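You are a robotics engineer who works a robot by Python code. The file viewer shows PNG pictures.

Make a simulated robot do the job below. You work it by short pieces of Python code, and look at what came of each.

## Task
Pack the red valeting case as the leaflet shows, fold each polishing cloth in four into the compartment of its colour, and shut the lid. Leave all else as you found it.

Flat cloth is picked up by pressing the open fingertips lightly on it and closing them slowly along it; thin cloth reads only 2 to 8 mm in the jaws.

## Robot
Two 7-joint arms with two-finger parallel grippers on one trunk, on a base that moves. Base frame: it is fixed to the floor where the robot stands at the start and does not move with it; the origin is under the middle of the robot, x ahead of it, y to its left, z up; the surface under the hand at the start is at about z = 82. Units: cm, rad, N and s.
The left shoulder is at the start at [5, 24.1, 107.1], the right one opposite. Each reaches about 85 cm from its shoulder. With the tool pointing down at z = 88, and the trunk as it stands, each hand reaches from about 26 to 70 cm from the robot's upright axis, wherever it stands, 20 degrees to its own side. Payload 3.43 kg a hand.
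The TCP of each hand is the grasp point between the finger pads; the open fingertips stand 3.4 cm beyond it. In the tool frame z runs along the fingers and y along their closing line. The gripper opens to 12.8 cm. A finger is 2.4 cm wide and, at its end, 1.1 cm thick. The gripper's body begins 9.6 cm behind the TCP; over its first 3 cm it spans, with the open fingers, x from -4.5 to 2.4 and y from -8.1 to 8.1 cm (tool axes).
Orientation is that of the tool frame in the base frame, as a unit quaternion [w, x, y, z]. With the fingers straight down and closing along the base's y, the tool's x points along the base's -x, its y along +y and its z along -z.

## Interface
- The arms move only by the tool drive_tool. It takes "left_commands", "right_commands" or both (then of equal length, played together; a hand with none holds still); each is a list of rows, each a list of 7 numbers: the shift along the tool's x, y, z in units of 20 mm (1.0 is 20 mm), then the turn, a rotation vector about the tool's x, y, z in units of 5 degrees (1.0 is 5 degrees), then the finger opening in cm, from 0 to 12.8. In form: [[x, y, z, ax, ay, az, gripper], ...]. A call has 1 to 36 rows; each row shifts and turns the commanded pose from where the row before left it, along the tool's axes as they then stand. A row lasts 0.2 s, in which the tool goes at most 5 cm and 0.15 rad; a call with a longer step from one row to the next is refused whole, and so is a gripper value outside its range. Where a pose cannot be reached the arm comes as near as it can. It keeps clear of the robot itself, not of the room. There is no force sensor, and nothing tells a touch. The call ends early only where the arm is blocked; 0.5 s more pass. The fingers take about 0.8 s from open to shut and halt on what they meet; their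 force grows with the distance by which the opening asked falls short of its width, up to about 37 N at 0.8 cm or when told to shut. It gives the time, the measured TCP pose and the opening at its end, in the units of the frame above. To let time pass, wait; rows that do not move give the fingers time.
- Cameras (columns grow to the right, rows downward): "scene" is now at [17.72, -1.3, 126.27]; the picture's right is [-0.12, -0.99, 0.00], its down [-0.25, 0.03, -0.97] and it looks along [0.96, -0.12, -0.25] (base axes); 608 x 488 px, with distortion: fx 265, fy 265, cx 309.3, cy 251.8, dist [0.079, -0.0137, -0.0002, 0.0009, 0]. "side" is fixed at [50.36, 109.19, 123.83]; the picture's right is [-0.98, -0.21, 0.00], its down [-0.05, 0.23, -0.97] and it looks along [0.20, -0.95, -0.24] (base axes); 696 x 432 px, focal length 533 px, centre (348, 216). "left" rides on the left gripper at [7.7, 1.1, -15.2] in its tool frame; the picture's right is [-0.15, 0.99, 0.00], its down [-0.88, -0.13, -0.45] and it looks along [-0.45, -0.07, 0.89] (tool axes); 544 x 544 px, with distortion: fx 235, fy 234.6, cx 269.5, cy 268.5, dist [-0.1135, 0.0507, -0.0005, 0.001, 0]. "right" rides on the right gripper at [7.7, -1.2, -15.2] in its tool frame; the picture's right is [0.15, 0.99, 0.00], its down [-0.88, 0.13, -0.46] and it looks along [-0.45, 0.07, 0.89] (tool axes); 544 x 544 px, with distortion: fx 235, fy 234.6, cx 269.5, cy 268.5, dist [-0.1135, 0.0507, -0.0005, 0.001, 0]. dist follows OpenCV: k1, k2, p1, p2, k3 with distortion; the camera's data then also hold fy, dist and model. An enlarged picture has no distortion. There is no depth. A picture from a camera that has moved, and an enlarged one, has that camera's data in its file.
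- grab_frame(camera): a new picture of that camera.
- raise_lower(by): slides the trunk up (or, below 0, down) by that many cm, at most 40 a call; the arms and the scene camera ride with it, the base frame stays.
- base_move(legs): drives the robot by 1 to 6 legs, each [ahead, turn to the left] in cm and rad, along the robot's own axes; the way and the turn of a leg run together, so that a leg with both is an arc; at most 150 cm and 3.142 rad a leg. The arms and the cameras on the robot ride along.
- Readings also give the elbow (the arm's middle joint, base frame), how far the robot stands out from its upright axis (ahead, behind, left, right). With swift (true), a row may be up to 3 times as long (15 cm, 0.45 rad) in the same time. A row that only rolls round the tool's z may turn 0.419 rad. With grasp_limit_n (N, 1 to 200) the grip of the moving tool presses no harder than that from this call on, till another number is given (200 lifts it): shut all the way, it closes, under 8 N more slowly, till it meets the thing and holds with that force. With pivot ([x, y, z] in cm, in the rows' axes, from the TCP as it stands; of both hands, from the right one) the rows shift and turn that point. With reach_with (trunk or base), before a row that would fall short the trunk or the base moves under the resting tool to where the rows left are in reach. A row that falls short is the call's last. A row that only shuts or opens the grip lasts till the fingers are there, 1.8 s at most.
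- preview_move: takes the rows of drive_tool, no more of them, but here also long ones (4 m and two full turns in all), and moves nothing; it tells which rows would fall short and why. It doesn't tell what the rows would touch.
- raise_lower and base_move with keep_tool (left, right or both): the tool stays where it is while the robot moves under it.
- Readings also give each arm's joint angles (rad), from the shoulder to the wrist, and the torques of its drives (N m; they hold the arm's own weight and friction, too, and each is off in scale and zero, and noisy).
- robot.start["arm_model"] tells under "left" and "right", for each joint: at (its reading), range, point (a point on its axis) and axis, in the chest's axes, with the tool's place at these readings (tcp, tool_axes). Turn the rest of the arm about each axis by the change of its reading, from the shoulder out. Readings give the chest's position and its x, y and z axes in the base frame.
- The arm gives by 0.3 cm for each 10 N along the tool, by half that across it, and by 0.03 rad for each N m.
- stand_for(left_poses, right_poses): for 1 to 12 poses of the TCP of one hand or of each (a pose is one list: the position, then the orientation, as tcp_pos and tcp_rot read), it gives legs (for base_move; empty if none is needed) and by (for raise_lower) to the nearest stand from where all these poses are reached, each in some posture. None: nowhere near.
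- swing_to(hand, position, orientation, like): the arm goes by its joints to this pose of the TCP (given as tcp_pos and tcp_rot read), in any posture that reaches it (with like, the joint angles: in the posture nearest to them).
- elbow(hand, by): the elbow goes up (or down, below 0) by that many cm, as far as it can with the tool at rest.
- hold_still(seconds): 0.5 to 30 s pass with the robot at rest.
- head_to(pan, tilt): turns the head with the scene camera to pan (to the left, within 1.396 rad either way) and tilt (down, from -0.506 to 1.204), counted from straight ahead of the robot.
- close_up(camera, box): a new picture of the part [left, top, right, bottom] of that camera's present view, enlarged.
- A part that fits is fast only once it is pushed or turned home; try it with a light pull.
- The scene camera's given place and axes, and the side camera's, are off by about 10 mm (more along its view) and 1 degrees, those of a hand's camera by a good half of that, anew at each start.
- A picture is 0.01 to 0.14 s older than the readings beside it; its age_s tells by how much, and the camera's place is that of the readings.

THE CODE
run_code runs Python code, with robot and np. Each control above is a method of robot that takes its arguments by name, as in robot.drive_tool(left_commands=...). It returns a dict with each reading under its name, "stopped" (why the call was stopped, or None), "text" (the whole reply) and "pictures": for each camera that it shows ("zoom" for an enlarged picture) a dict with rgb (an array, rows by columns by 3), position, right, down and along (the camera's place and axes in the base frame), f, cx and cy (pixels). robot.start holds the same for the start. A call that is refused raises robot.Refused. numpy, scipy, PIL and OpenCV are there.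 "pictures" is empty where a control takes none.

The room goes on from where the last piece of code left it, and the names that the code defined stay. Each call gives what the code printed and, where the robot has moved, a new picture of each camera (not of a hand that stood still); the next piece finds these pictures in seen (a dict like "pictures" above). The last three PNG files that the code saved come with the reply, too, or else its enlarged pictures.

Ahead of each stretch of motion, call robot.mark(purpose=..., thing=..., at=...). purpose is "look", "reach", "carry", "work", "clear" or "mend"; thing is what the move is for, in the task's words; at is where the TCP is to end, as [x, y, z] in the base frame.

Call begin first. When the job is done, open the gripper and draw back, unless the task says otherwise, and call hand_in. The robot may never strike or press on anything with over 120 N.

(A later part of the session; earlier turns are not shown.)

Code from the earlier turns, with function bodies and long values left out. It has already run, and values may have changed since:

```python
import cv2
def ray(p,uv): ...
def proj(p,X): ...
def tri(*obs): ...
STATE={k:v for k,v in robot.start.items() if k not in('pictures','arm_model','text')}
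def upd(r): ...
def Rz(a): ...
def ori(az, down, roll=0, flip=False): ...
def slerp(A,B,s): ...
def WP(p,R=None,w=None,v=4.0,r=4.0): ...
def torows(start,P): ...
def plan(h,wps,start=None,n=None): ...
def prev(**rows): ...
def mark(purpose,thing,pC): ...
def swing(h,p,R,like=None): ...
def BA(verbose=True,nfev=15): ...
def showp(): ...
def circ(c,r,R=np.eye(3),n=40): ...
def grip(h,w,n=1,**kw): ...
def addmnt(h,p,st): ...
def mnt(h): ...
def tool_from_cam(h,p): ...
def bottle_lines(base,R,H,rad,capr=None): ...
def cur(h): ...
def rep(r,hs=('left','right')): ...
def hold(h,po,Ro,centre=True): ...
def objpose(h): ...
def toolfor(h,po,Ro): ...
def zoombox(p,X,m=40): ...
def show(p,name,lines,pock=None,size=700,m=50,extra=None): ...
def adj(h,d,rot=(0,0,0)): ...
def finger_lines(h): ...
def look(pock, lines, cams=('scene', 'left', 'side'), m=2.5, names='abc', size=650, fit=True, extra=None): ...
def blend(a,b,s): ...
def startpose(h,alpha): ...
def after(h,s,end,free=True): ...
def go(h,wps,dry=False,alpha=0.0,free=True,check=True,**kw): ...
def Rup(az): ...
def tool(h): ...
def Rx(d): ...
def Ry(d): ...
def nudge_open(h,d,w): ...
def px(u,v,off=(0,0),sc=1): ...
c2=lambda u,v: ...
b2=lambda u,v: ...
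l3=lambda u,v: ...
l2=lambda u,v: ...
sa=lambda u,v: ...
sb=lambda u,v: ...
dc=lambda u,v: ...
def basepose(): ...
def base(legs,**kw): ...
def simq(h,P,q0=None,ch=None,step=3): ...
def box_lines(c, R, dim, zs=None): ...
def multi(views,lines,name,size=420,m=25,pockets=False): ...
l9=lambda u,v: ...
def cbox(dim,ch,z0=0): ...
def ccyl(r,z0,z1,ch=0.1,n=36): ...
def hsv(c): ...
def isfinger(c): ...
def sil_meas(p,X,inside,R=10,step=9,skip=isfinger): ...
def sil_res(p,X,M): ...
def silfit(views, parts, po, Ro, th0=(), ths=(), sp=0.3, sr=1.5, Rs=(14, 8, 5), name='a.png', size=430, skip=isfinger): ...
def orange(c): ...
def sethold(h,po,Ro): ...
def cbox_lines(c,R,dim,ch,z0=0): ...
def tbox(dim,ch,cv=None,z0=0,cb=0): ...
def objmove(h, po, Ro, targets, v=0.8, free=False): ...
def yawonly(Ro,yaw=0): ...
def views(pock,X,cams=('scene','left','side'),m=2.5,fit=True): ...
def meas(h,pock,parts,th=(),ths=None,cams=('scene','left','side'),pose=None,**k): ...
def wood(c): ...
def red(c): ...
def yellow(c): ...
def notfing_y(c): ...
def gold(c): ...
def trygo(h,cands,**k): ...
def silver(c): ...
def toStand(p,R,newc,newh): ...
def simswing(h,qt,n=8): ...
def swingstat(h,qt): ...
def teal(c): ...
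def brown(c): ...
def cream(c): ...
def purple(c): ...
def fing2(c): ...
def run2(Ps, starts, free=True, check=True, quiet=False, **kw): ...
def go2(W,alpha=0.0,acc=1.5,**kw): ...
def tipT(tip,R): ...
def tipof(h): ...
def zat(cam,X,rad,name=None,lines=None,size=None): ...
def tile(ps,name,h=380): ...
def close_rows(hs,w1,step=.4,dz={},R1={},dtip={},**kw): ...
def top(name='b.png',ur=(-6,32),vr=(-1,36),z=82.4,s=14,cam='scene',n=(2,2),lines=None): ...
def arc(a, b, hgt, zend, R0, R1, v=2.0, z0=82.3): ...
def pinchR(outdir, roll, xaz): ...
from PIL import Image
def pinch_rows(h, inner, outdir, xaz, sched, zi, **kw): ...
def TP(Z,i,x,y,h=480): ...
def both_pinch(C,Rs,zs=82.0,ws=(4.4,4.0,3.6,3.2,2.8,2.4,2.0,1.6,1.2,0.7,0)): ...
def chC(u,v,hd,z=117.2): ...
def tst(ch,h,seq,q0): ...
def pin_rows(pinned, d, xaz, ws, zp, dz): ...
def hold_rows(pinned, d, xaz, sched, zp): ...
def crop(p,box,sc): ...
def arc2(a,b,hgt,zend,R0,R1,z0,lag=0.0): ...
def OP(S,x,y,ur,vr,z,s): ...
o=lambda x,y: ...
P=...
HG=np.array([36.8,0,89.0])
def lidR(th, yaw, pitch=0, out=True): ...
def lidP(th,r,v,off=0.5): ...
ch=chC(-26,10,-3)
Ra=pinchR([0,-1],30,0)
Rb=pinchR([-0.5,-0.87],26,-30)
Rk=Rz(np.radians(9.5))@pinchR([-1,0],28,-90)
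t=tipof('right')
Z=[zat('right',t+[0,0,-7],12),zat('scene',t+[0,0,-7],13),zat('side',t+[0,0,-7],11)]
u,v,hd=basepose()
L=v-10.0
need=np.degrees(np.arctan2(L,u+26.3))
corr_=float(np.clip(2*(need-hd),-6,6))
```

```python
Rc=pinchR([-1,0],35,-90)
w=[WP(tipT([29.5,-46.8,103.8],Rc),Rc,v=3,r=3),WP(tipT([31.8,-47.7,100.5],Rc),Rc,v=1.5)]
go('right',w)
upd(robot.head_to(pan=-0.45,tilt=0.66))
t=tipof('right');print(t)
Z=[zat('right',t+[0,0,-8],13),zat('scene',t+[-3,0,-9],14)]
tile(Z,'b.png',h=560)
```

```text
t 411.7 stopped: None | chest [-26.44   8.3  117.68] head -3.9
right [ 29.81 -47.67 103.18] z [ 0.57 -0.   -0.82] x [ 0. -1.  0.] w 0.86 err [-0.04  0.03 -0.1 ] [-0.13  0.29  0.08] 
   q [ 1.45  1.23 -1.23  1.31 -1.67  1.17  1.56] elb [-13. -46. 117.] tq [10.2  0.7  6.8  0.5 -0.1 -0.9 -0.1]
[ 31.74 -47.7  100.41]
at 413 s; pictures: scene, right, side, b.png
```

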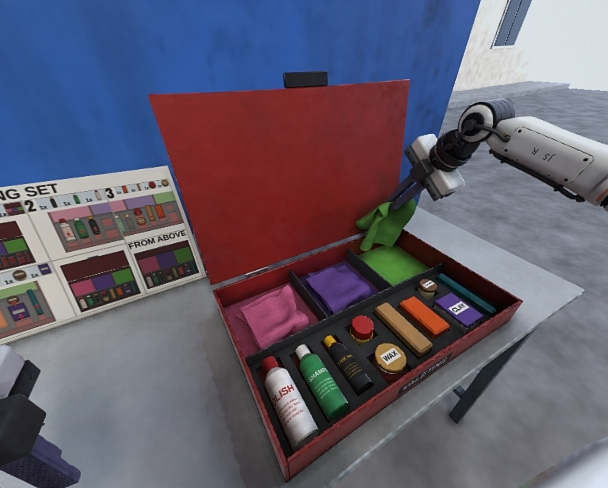

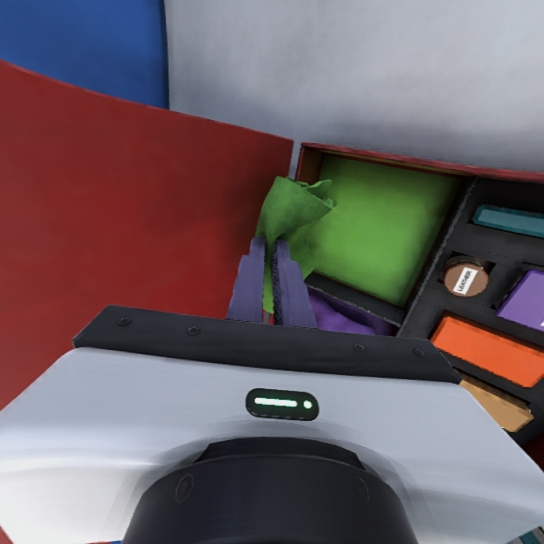

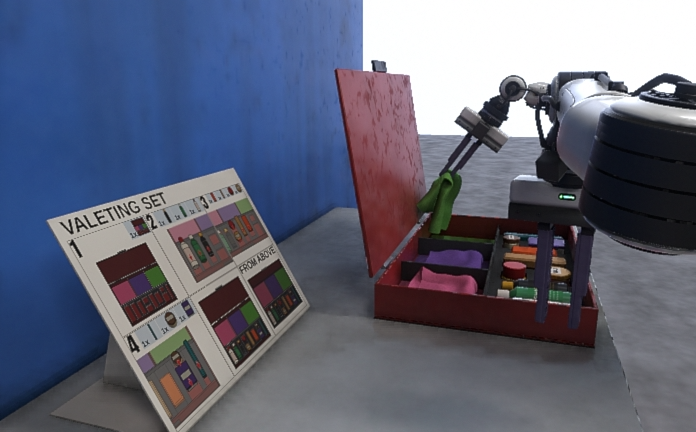

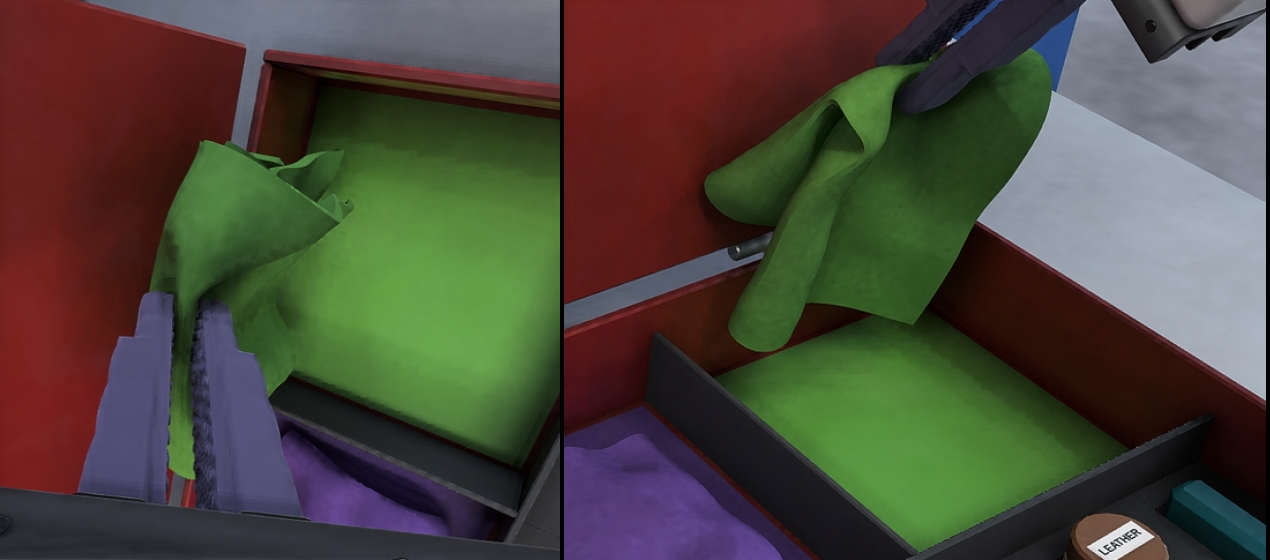

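```python
ZS=zat('side',t+[0,0,-7],10);Image.fromarray(ZS['rgb']).save('a.png')
for nm,obs in [('bottom corner',[(0,352,205),(1,914,324)]),('crease low',[(0,296,355),(1,768,350)])]:
    X,e=tri(*[TP(Z,*a,h=560) for a in obs]);print(nm,X,e,'rel',(X-t).round(1))
o,d=ray(*TP(Z,1,706,185,h=560))
for v in (-42,-43,-44): print('upper crease end',o+d*(v-o[1])/d[1])
```

```text
bottom corner [ 31.15 -51.22  85.88] [0.03, 0.03] rel [ -0.6  -3.5 -14.5]
crease low [ 31.95 -42.2   86.91] [0.26, 0.26] rel [  0.2   5.5 -13.5]
upper crease end [ 38.03 -42.    93.39]
upper crease end [ 39.12 -43.    92.52]
upper crease end [ 40.22 -44.    91.64]
at 414 s; pictures: a.png
```

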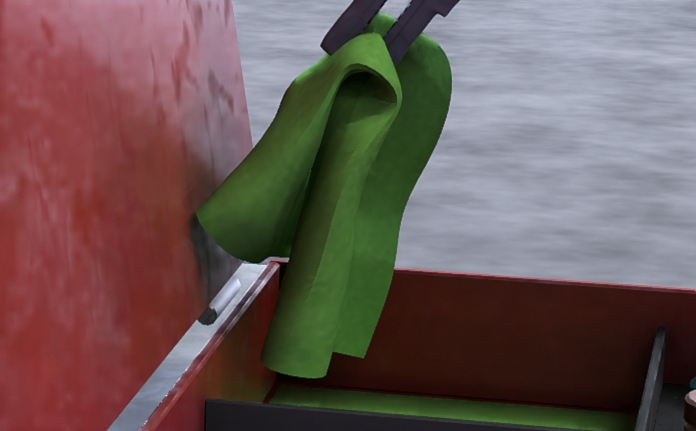

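```python
Rd=pinchR([-1,0],28,-90);Re=pinchR([-1,0],18,-90)
w=[WP(tipT([32.0,-47.8,96.8],Rc),Rc,v=1.3,r=1.0),WP(tipT([27.6,-47.8,90.8],Rd),Rd,v=1.6,r=3),WP(tipT([22.9,-47.8,85.3],Re),Re,v=1.4)]
go('right',w)
t=tipof('right');print(t)
Z=[zat('right',[27,-47.7,84],11),zat('scene',[27,-47.7,85],10)]
tile(Z,'b.png',h=560)
p=top('a.png',ur=(15,39),vr=(-60,-36),z=84.0,s=24,cam='right')
```

```text
t 417.4 stopped: None | chest [-26.44   8.3  117.68] head -3.9
right [ 21.76 -47.93  88.6 ] z [ 0.32 -0.   -0.95] x [ 0. -1.  0.] w 0.86 err [-0.09 -0.13  0.06] [-0.16 -0.5   0.09] 
   q [ 1.21  1.3  -1.32  1.39 -1.65  1.13  1.58] elb [-16. -46. 115.] tq [ 8.3  3.7  5.7 -0.2 -0.1 -0.  -0.1]
[ 22.84 -47.94  85.37]
at 417 s; pictures: scene, right, side, b.png, a.png
```

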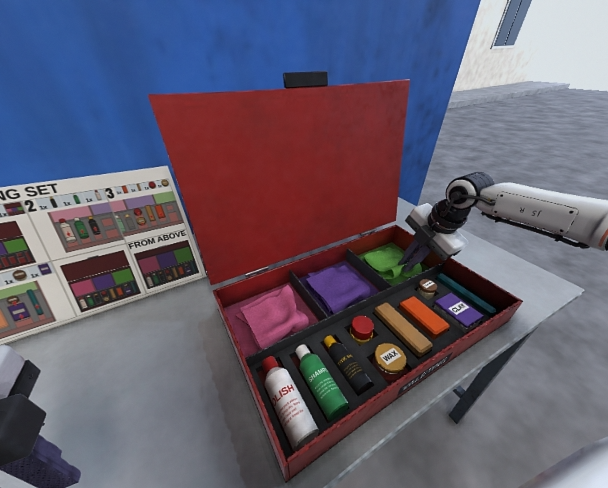

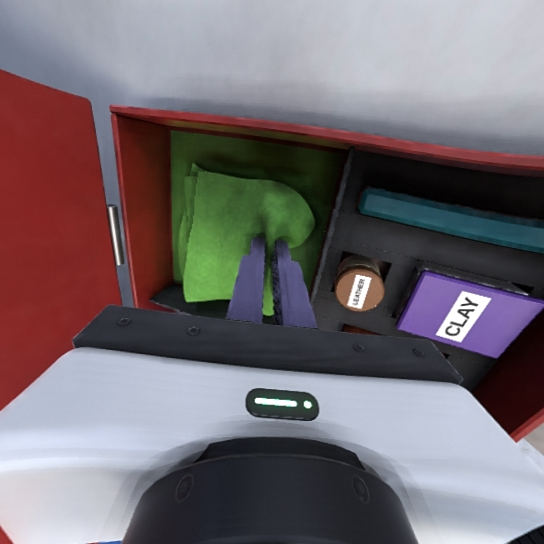

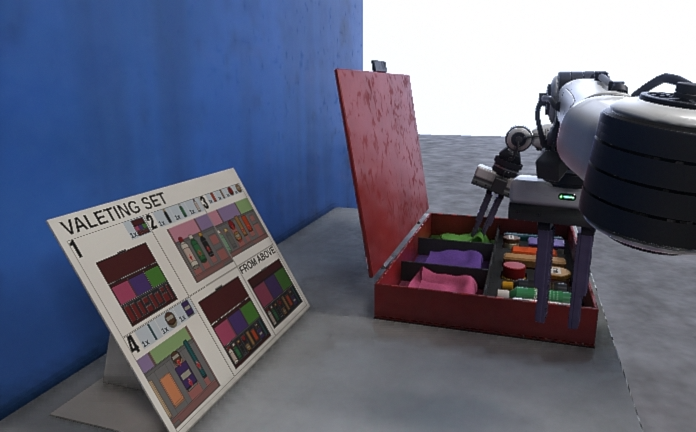

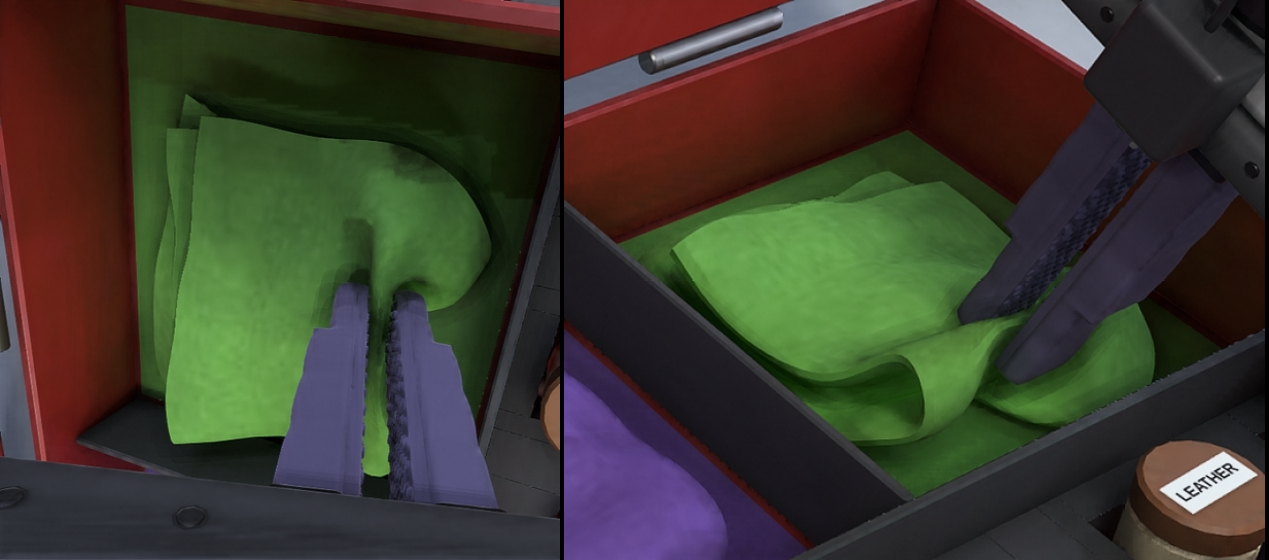

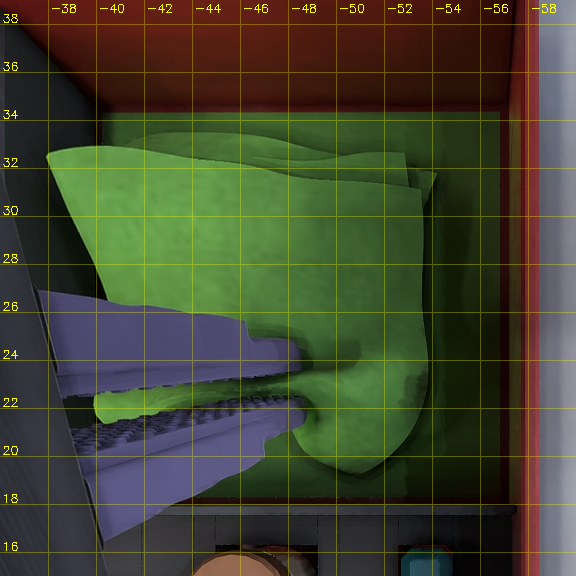

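```python
Rf=pinchR([-1,0],10,-90)
mark('clear','green cloth',[21.5,-48,95])
go('right',[WP(tipT([23.2,-48.4,85.3],Re),Re,v=0.6,r=0.2),WP(tipT([22.2,-48.4,85.3],Rf),Rf,w=3.2,v=0.6,r=0.3),WP(tipT([22.2,-48.2,92],Rf),Rf,w=3.6,v=2)])
Z=[zat('right',[27,-47.7,84],11),zat('scene',[27,-47.7,85],10)]
tile(Z,'b.png',h=560)
p=top('a.png',ur=(15,39),vr=(-60,-36),z=84.0,s=24,cam='right')
```

```text
t 420.5 stopped: None | chest [-26.43   8.29 117.68] head -3.9
right [ 21.81 -48.44  95.26] z [ 0.18 -0.   -0.98] x [-0. -1.  0.] w 3.57 err [ 0.2  -0.24 -0.09] [-0.02 -0.23 -0.15] 
   q [ 1.39  1.2  -1.27  1.24 -1.67  1.49  1.53] elb [-12. -45. 116.] tq [10.2  0.5  6.  -0.1 -0.  -0.3 -0.1]
at 421 s; pictures: scene, right, side, b.png, a.png
```

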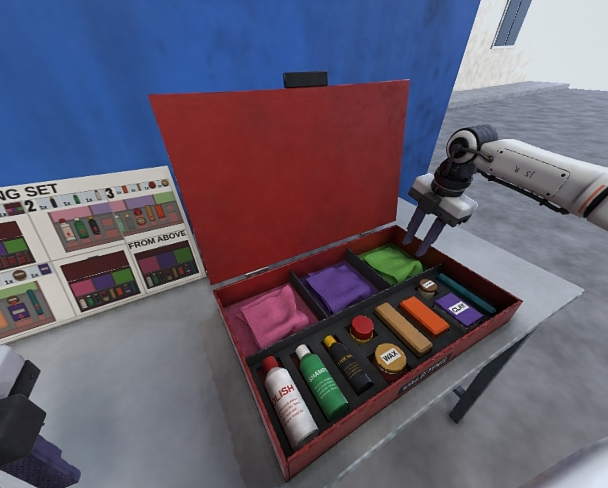

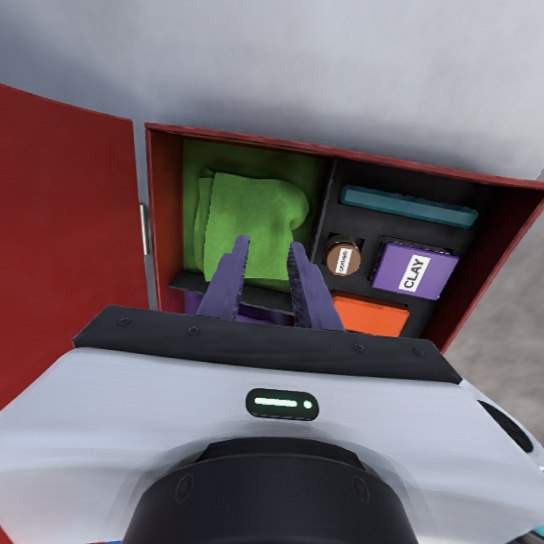

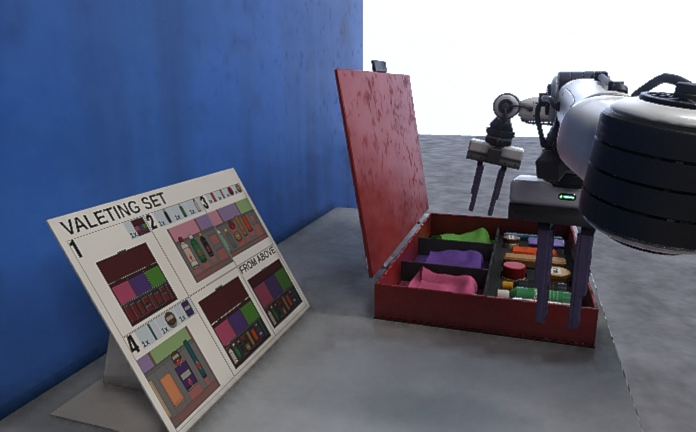

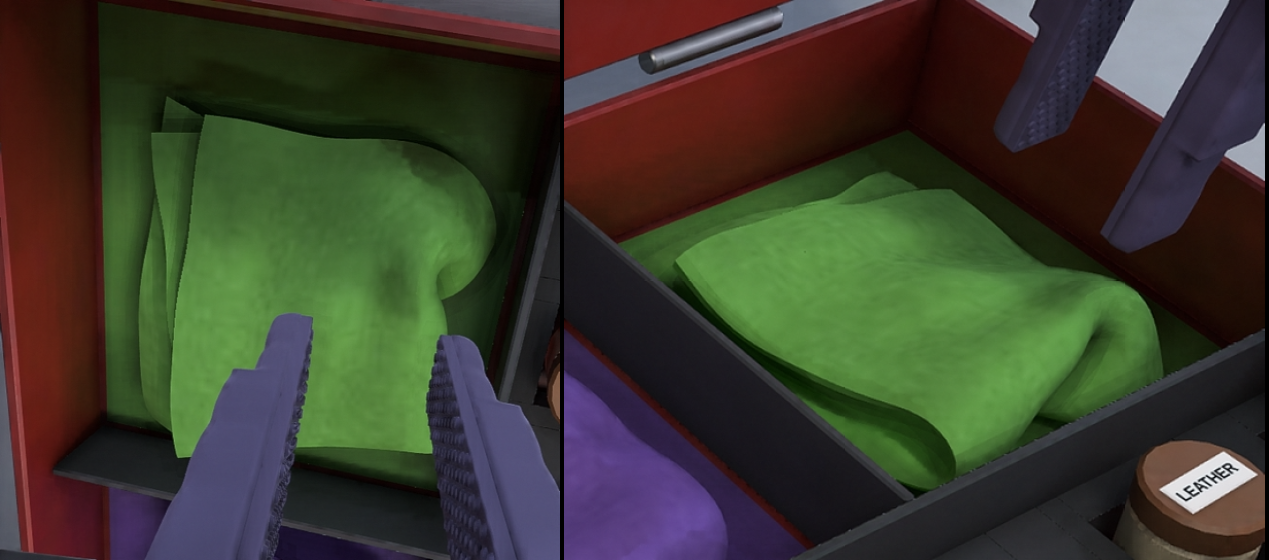

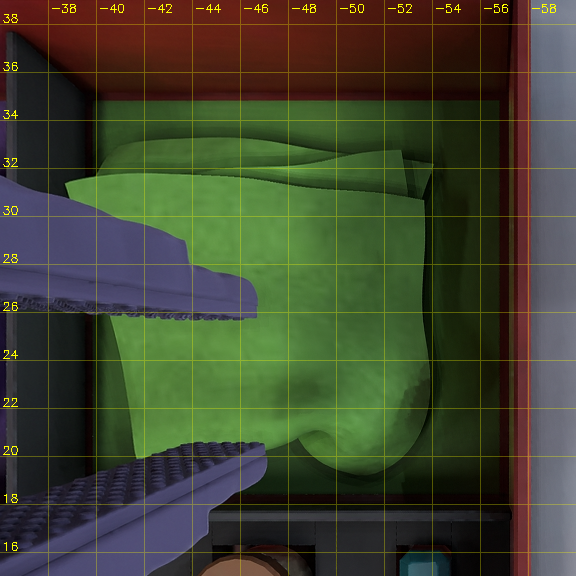

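```python
ZS=zat('side',[27,-30,86],7);Image.fromarray(cv2.resize(ZS['rgb'],None,fx=2,fy=2,interpolation=cv2.INTER_CUBIC)).save('a.png')
ZG=zat('side',[27,-47,86],5.5);Image.fromarray(cv2.resize(ZG['rgb'],None,fx=2,fy=2,interpolation=cv2.INTER_CUBIC)).save('b.png')
print(tri(TP(Z,0,437,283,h=560),TP(Z,1,1100,318,h=560)))
p=top('c.png',ur=(-2,39),vr=(-60,2),z=84.5,s=18,n=(3,3))
```

```text
(array([ 21.08, -49.66,  86.73]), [0.19, 0.19])
at 421 s; pictures: a.png, b.png, c.png
```

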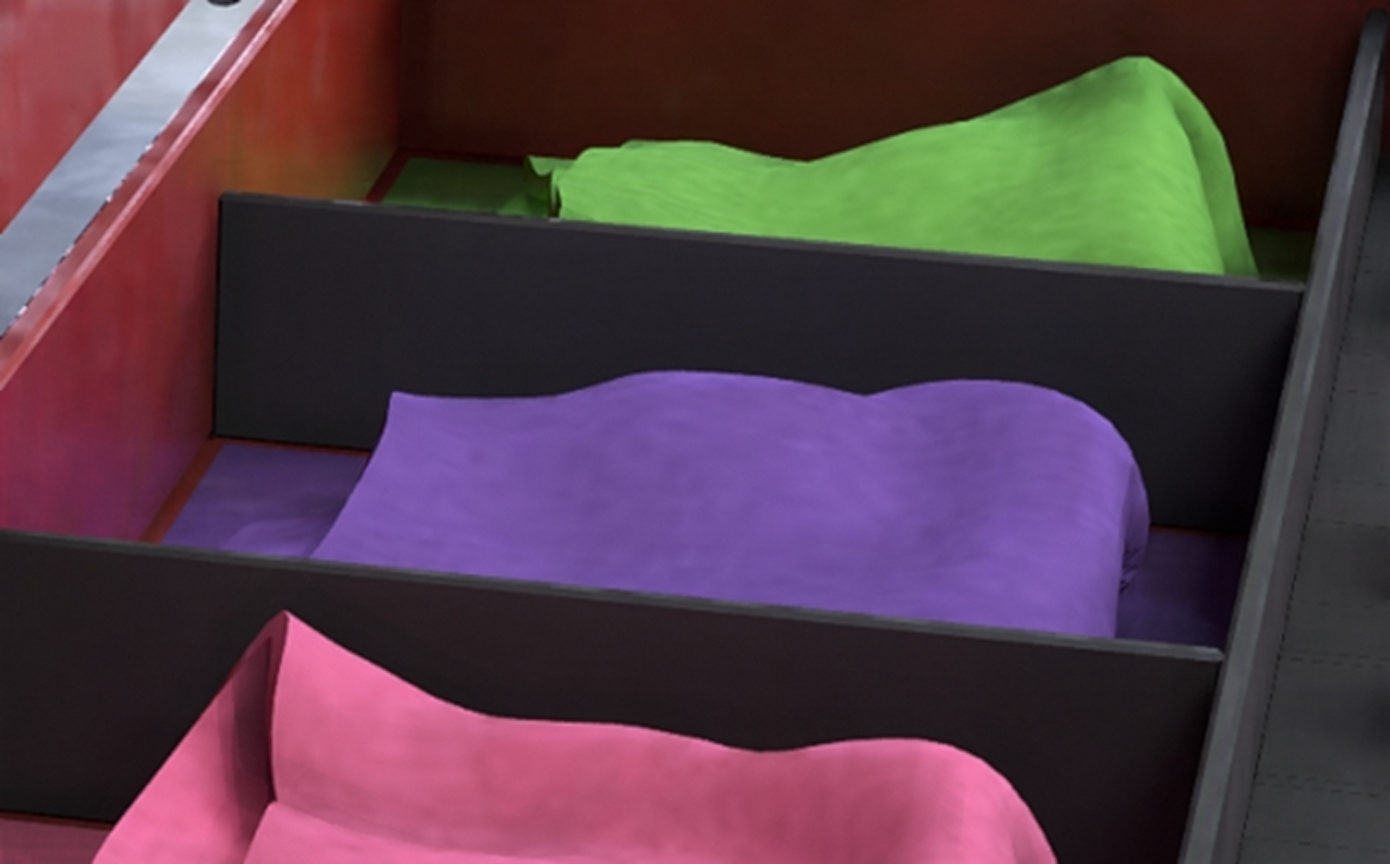

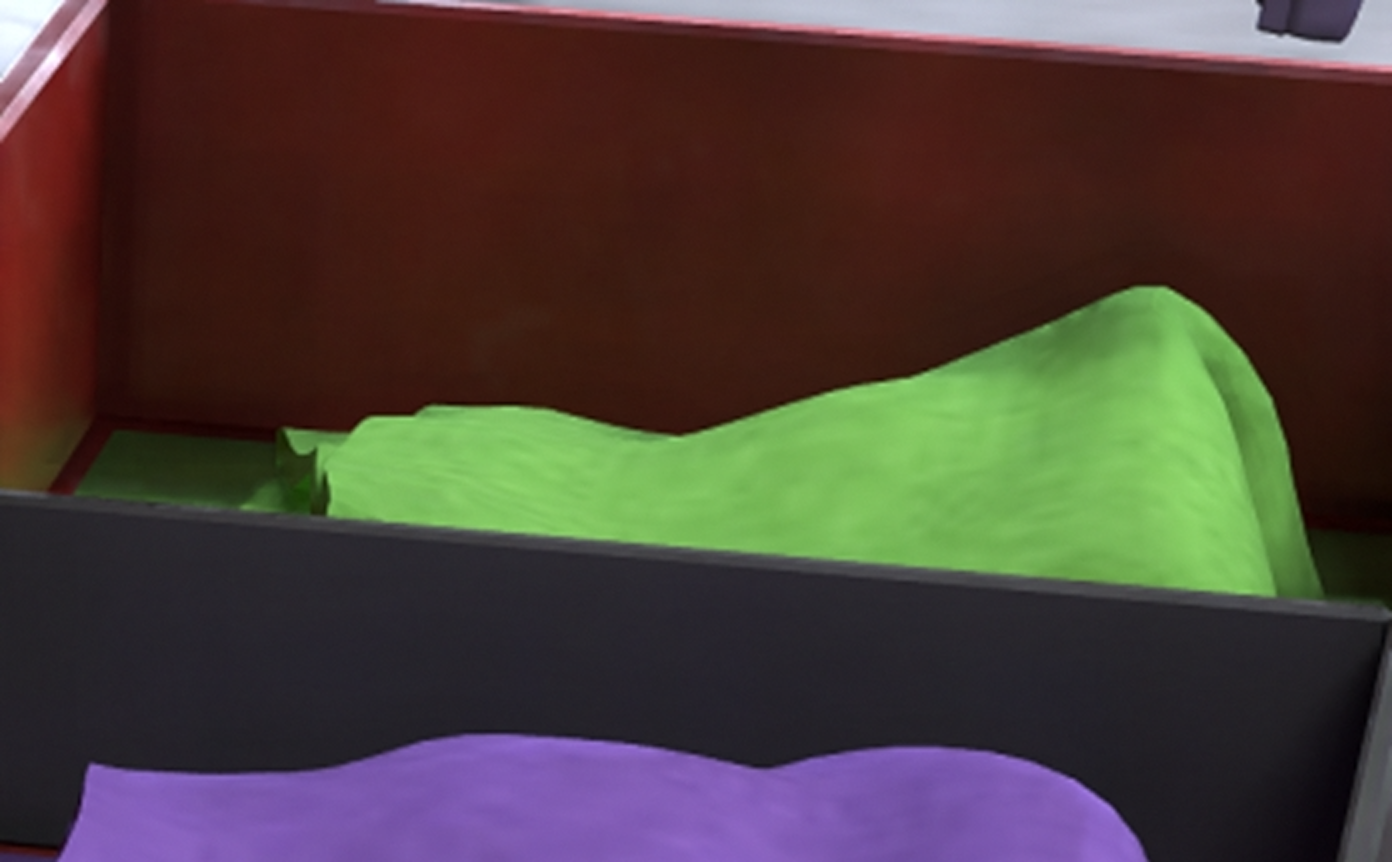

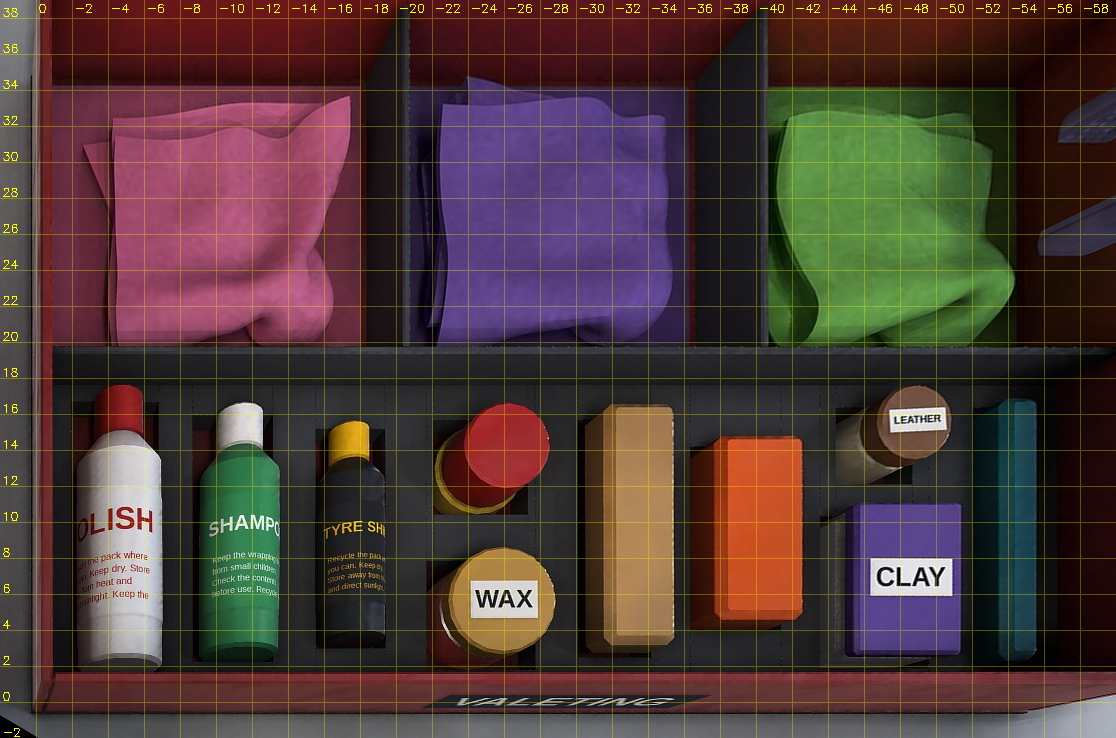

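```python
o,d=ray(ZG,(1150/2,287/2))
for v in (-49,-50,-51,-52): print(o+d*(v-o[1])/d[1])
ZC=zat('scene',[22,-50,86],4.5);ZH=zat('right',[22,-50,86],5)
tile([ZH,ZC],'a.png',h=600)
X=[o+d*(v-o[1])/d[1] for v in (-49,-50,-51,-52)]
print(proj(ZC,X)*600/ZC['rgb'].shape[0]+[604,0],proj(ZH,X)*600/544)
```

```text
[ 21.75 -49.    87.76]
[ 21.82 -50.    87.5 ]
[ 21.88 -51.    87.24]
[ 21.95 -52.    86.98]
[[ 979.89  237.2 ]
 [1022.12  226.26]
 [1063.65  215.5 ]
 [1104.48  204.93]] [[287.75 393.66]
 [296.2  328.12]
 [304.8  261.51]
 [313.54 193.8 ]]
at 421 s; pictures: a.png
```

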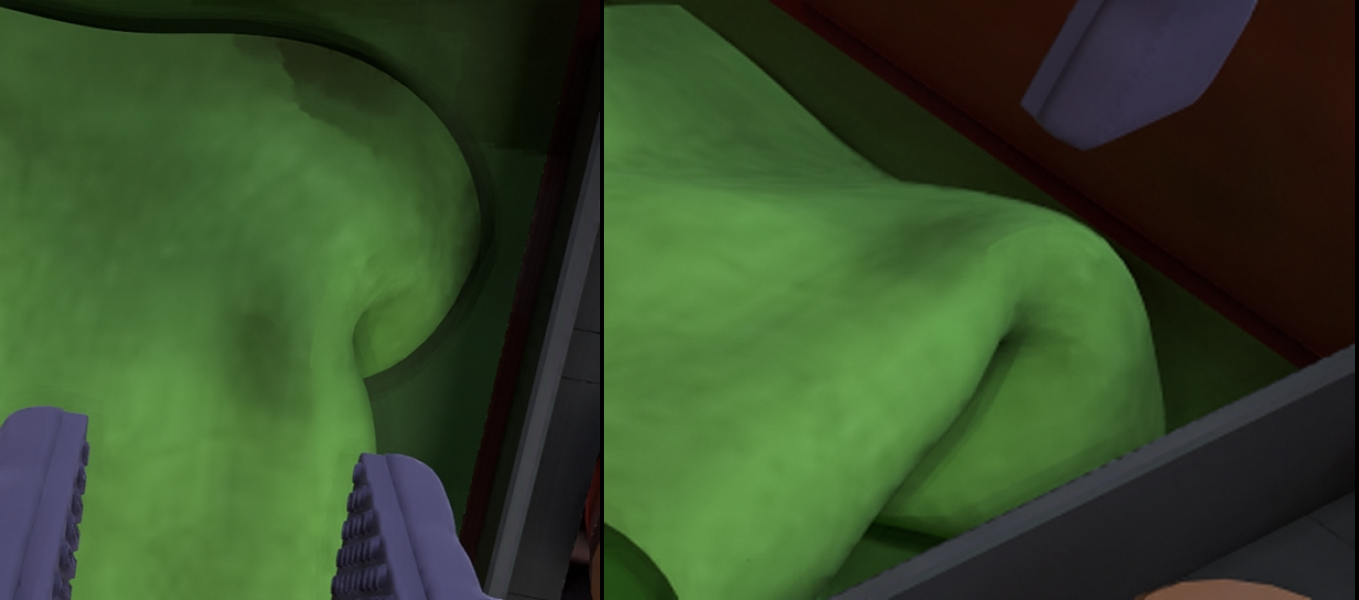

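```python
Rg=pinchR([-1,0],3,-90)
mark('mend','green cloth',[21.5,-51,88.2])
go('right',[WP(tipT([21.9,-50.8,88.6],Rg),Rg,w=1.2,v=1.5,r=1),WP(tipT([21.6,-51.0,84.8],Rg),Rg,v=0.9)],free=False)
Z=[zat('right',[25,-49,84],9),zat('scene',[25,-49,85],8)]
tile(Z,'b.png',h=560)
go('right',[WP(tipT([21.6,-51.0,92],Rg),Rg,v=2)])
Z=[zat('right',[27,-47.7,84],11),zat('scene',[27,-47.7,85],10)]
tile(Z,'a.png',h=560)
ZG=zat('side',[27,-47,86],5.5);Image.fromarray(ZG['rgb']).save('c.png')
```

```text
t 422.4 stopped: None | chest [-26.44   8.29 117.69] head -3.9
right [ 21.46 -50.99  88.26] z [ 0.05 -0.   -1.  ] x [-0. -1.  0.] w 1.22 err [0.04 0.01 0.06] [-0.1   0.08 -0.18] 
   q [ 1.33  1.08 -1.36  0.97 -1.65  1.45  1.39] elb [ -9. -44. 114.] tq [11.1  1.8  4.8  0.3 -0.1 -0.1 -0.1]
t 423.8 stopped: None | chest [-26.43   8.3  117.68] head -3.9
right [ 21.24 -51.08  95.59] z [ 0.05 -0.   -1.  ] x [-0. -1.  0.] w 1.22 err [-0.18 -0.08  0.2 ] [-0.11 -0.01 -0.24] 
   q [ 1.47  1.1  -1.33  1.   -1.68  1.61  1.4 ] elb [ -9. -44. 116.] tq [11.9 -0.1  5.  -0.1 -0.1 -0.1 -0.2]
at 424 s; pictures: scene, right, side, b.png, a.png, c.png
```

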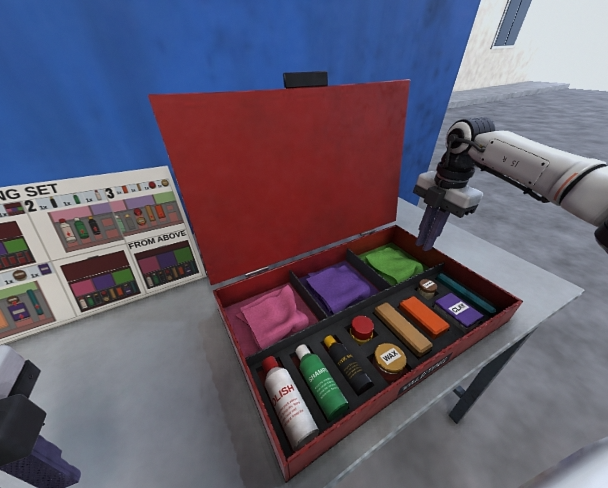

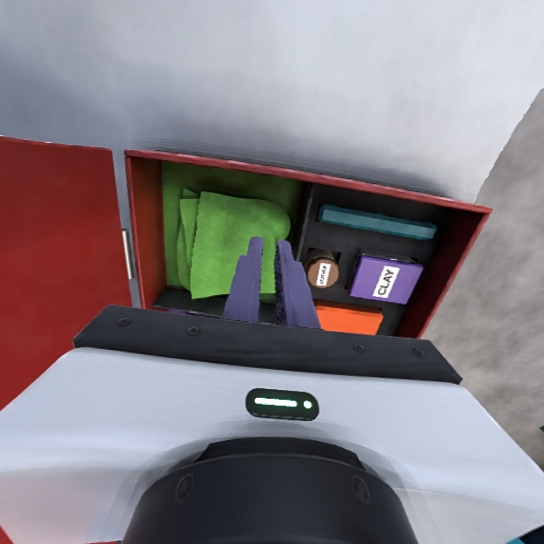

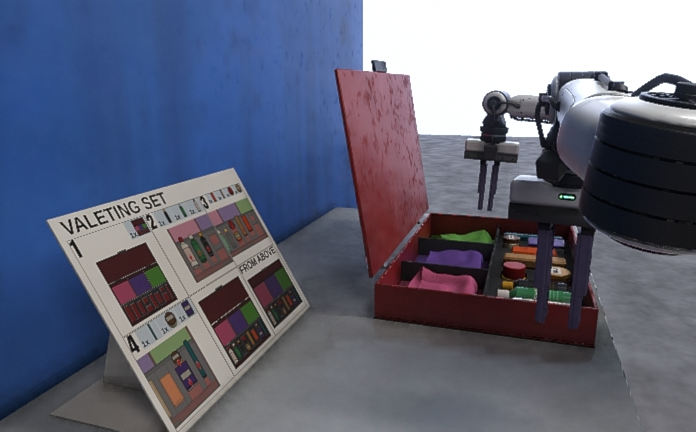

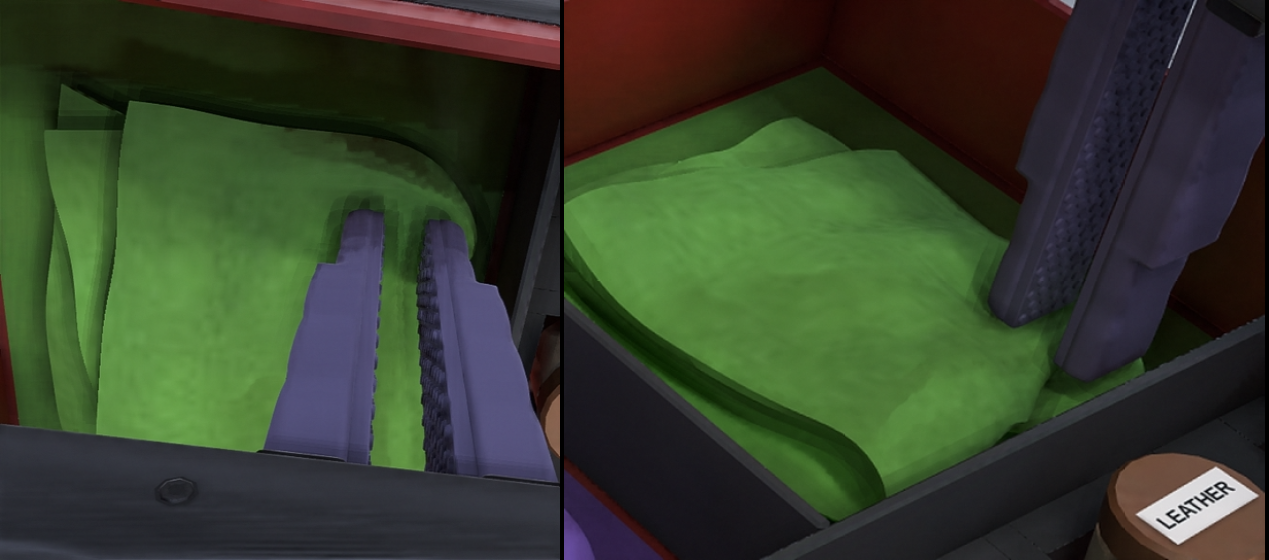

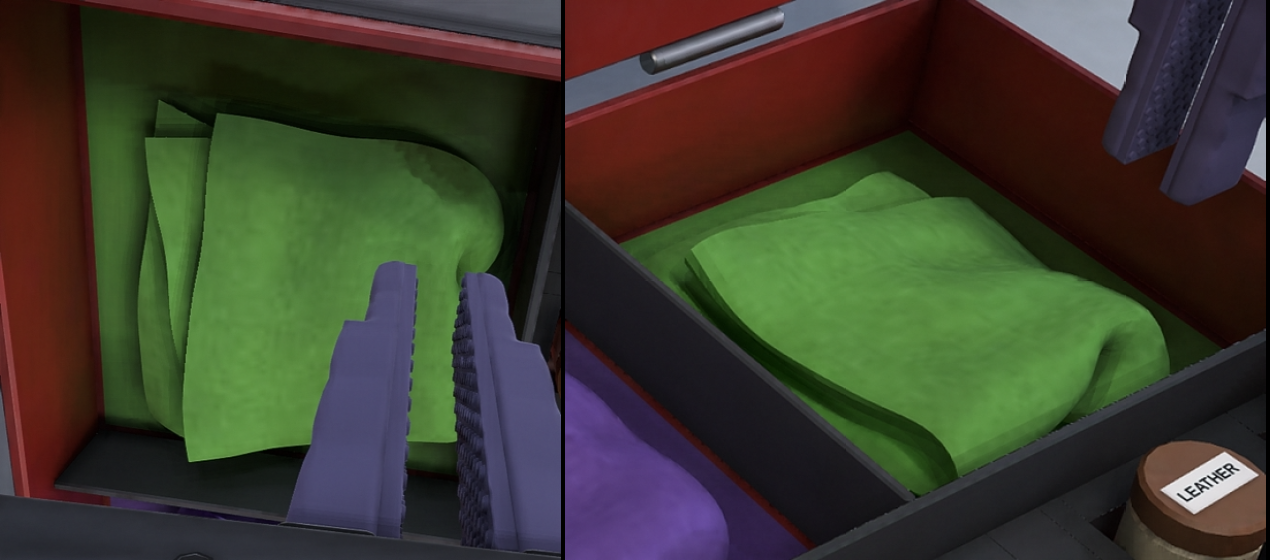

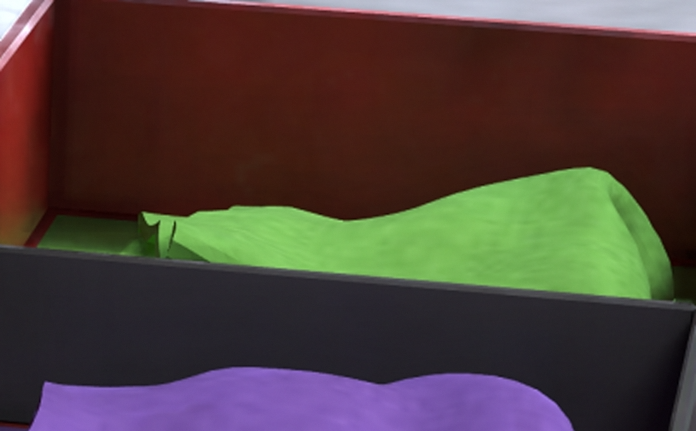

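```python
A=[zat('scene',[43.6,0,126],3),zat('side',[43.6,0,126],2.5)]
B=[zat('scene',[37.2,-1,89.5],3),zat('side',[37.2,-1,89.5],2.5)]
tile(A,'a.png',h=480);tile(B,'b.png',h=480)
C=[zat('scene',[44,-28.7,127],6),zat('side',[44,-28.7,127],4)]
tile(C,'c.png',h=480)
```

```text
at 424 s; pictures: a.png, b.png, c.png
```

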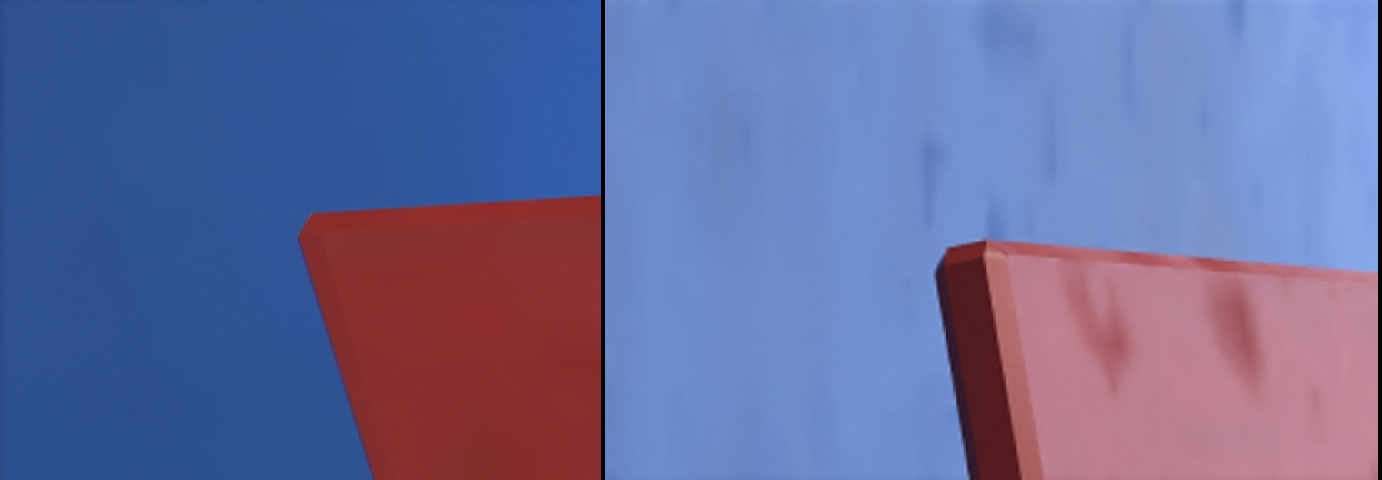

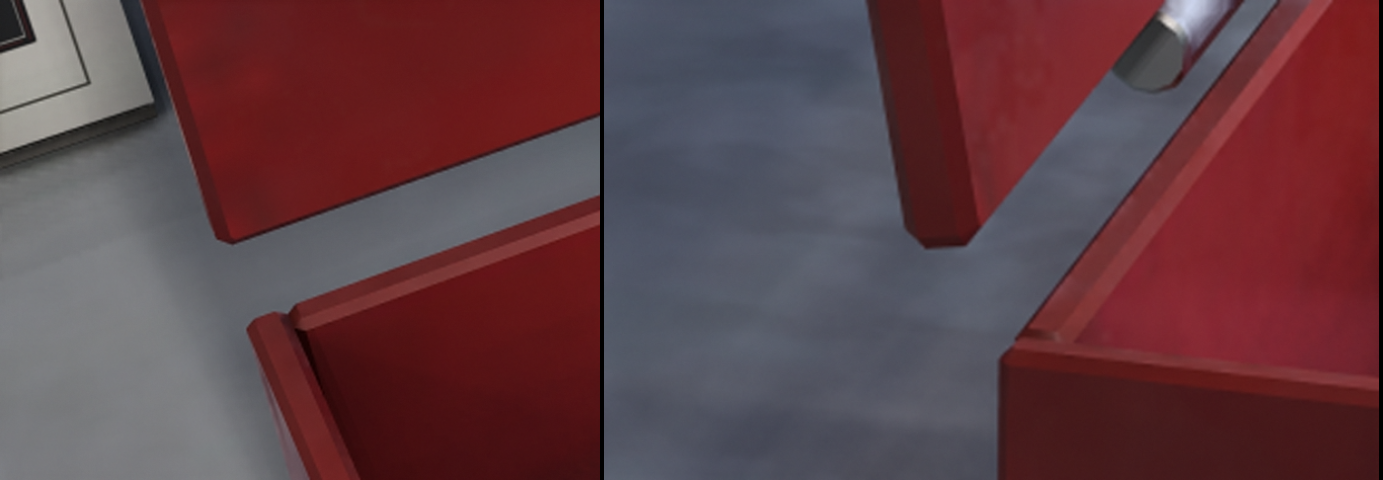

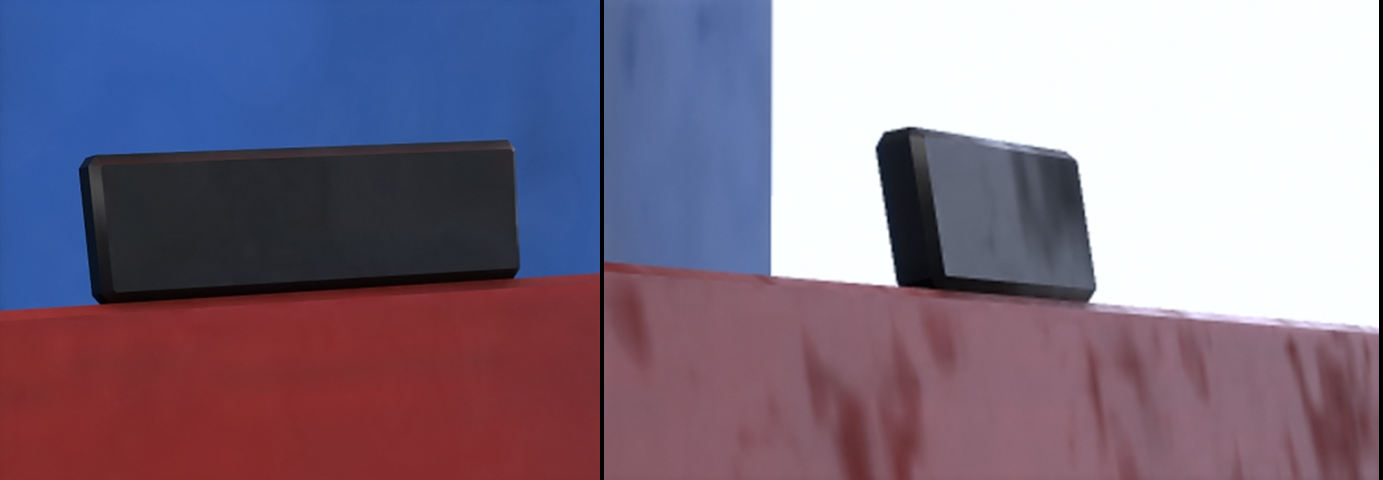

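```python
T1=tri(TP(A,0,323,233),TP(A,1,1007,256));T2=tri(TP(B,0,233,238),TP(B,1,978,228));print(T1,T2)
def onv(o_,v):
    o,d=ray(*o_);return o+d*(v-o[1])/d[1]
print('edge mid top',onv(TP(A,1,965,262),0),'bottom',onv(TP(B,1,943,240),0),'wall corner',onv(TP(B,1,1003,352),0))
for v in(-8,-9,-10): print('barrel',onv(TP(B,1,1148,55),v))
ZB=zat('scene',[37.3,-11,89],3.5);Image.fromarray(ZB['rgb']).save('a.png')
```

```text
(array([ 43.54,  -0.25, 125.97]), [0.08, 0.08]) (array([37.12, -0.11, 89.97]), [0.06, 0.06])
edge mid top [ 43.89   0.   125.83] bottom [37.42  0.   89.8 ] wall corner [36.77  0.   88.66]
barrel [37.34 -8.   89.14]
barrel [37.6  -9.   88.78]
barrel [ 37.85 -10.    88.42]
at 424 s; pictures: a.png
```

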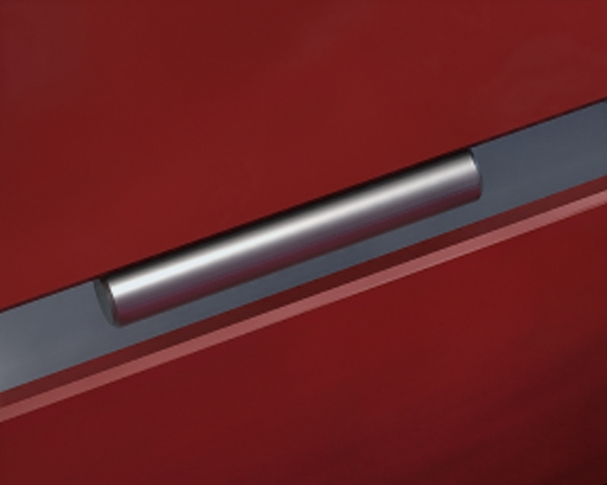

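```python
print(tri((ZB,(106,303)),TP(B,1,1148,55)))
HG=np.array([37.3,0,89.1]);RL=33.3
def lidpose(th,yaw,pitch=0,vmid=-1.5,r=RL,off=0.0):
    R=lidR(th,yaw,pitch,False);c=lidP(th,r,vmid,off)
    return c-1.9*R[:,2],R
pg,Rg_=lidpose(100.2,16);print(pg,Rg_)
Rnow=tool('left')[1]
WL=[WP([20,19,110],slerp(Rnow,Rg_,.45),v=4,r=6),WP(pg+[-1.5,9,-0.5],Rg_,w=3.2,v=4,r=4),WP(pg+[0,5.3,0],Rg_,v=2)]
Rpk=pinchR([-1,0],0,-90)
WR=[WP(tipT([18,-51.5,98],Rpk),Rpk,v=3,r=4),WP(tipT([-7,-54,101],Rpk),Rpk,w=6,v=4)]
go2({'right':WR,'left':WL},check='only')
ARC=[(100.2,16,0),(90,13,0),(80,11,0),(65,8,1),(50,6,3),(35,5,6),(20,4,9),(10,3,11),(4,3,12)]
s=startpose('left',0);rows,P=plan('left',WL,s)
Pa=[(*lidpose(*a),2.2) for a in ARC]
rows=torows(s,P+Pa);print(len(rows),prev(left=rows)[:400])
o=simq('left',P+Pa,step=2)
```

```text
(array([37.34, -7.93, 89.18]), [0.02, 0.02])
[ 42.67   0.33 121.87] [[-0.17  0.95  0.28]
 [-0.05  0.27 -0.96]
 [-0.98 -0.18  0.  ]]
16 rows ok
25 every row is in reach
0 [ 8. 21. 99.] [ 1.62  0.81 -1.44  2.24  1.7  -1.64 -0.24] e 0.0 elb [  4.  52. 119.]
2 [ 12.  20. 102.] [ 1.63  0.92 -1.38  2.13  1.8  -1.52 -0.37] e 0.0 elb [  2.  54. 119.]
4 [ 16.  20. 106.] [ 1.6   0.99 -1.29  1.98  1.92 -1.39 -0.5 ] e 0.0 elb [  1.  55. 119.]
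6 [ 21.  18. 110.] [ 1.53  0.98 -1.2   1.82  2.03 -1.27 -0.59] e 0.0 elb [  1.  55. 118.]
8 [ 27.  16. 114.] [ 1.44  0.89 -1.1   1.62  2.11 -1.15 -0.66] e 0.0 elb [  3.  53. 116.]
10 [ 33.  13. 117.] [ 1.34  0.74 -0.96  1.41  2.15 -1.04 -0.73] e 0.0 elb [  5.  50. 113.]
12 [ 39.  10. 120.] [ 1.27  0.53 -0.79  1.17  2.16 -0.96 -0.81] e 0.0 elb [  8.  45. 111.]
14 [ 42.   7. 122.] [ 1.28  0.34 -0.69  0.98  2.09 -0.95 -0.86] e 0.0 elb [ 10.  39. 111.]
16 [ 43.   0. 122.] [ 1.31  0.19 -0.68  0.88  1.99 -0.9  -0.86] e 0.0 elb [ 10.  34. 111.]
18 [ 31.   0. 122.] [ 1.11  0.38 -0.68  1.5   1.85 -0.81 -0.86] e 0.0 elb [  8.  41. 106.]
20 [ 16.   0. 115.] [ 0.81  0.59 -0.71  2.09  1.62 -0.69 -1.1 ] e 0.0 elb [  1.  47. 100.]
22 [  6.   0. 101.] [ 0.47  0.73 -0.9   2.3   1.38 -0.53 -1.72] e 0.0 elb [-7. 51. 97.]
24 [ 4.  0. 92.] [ 0.38  0.75 -1.06  2.17  1.48 -0.41 -2.32] e 0.0 elb [-9. 51. 96.]
at 424 s; pictures: scene, side
```

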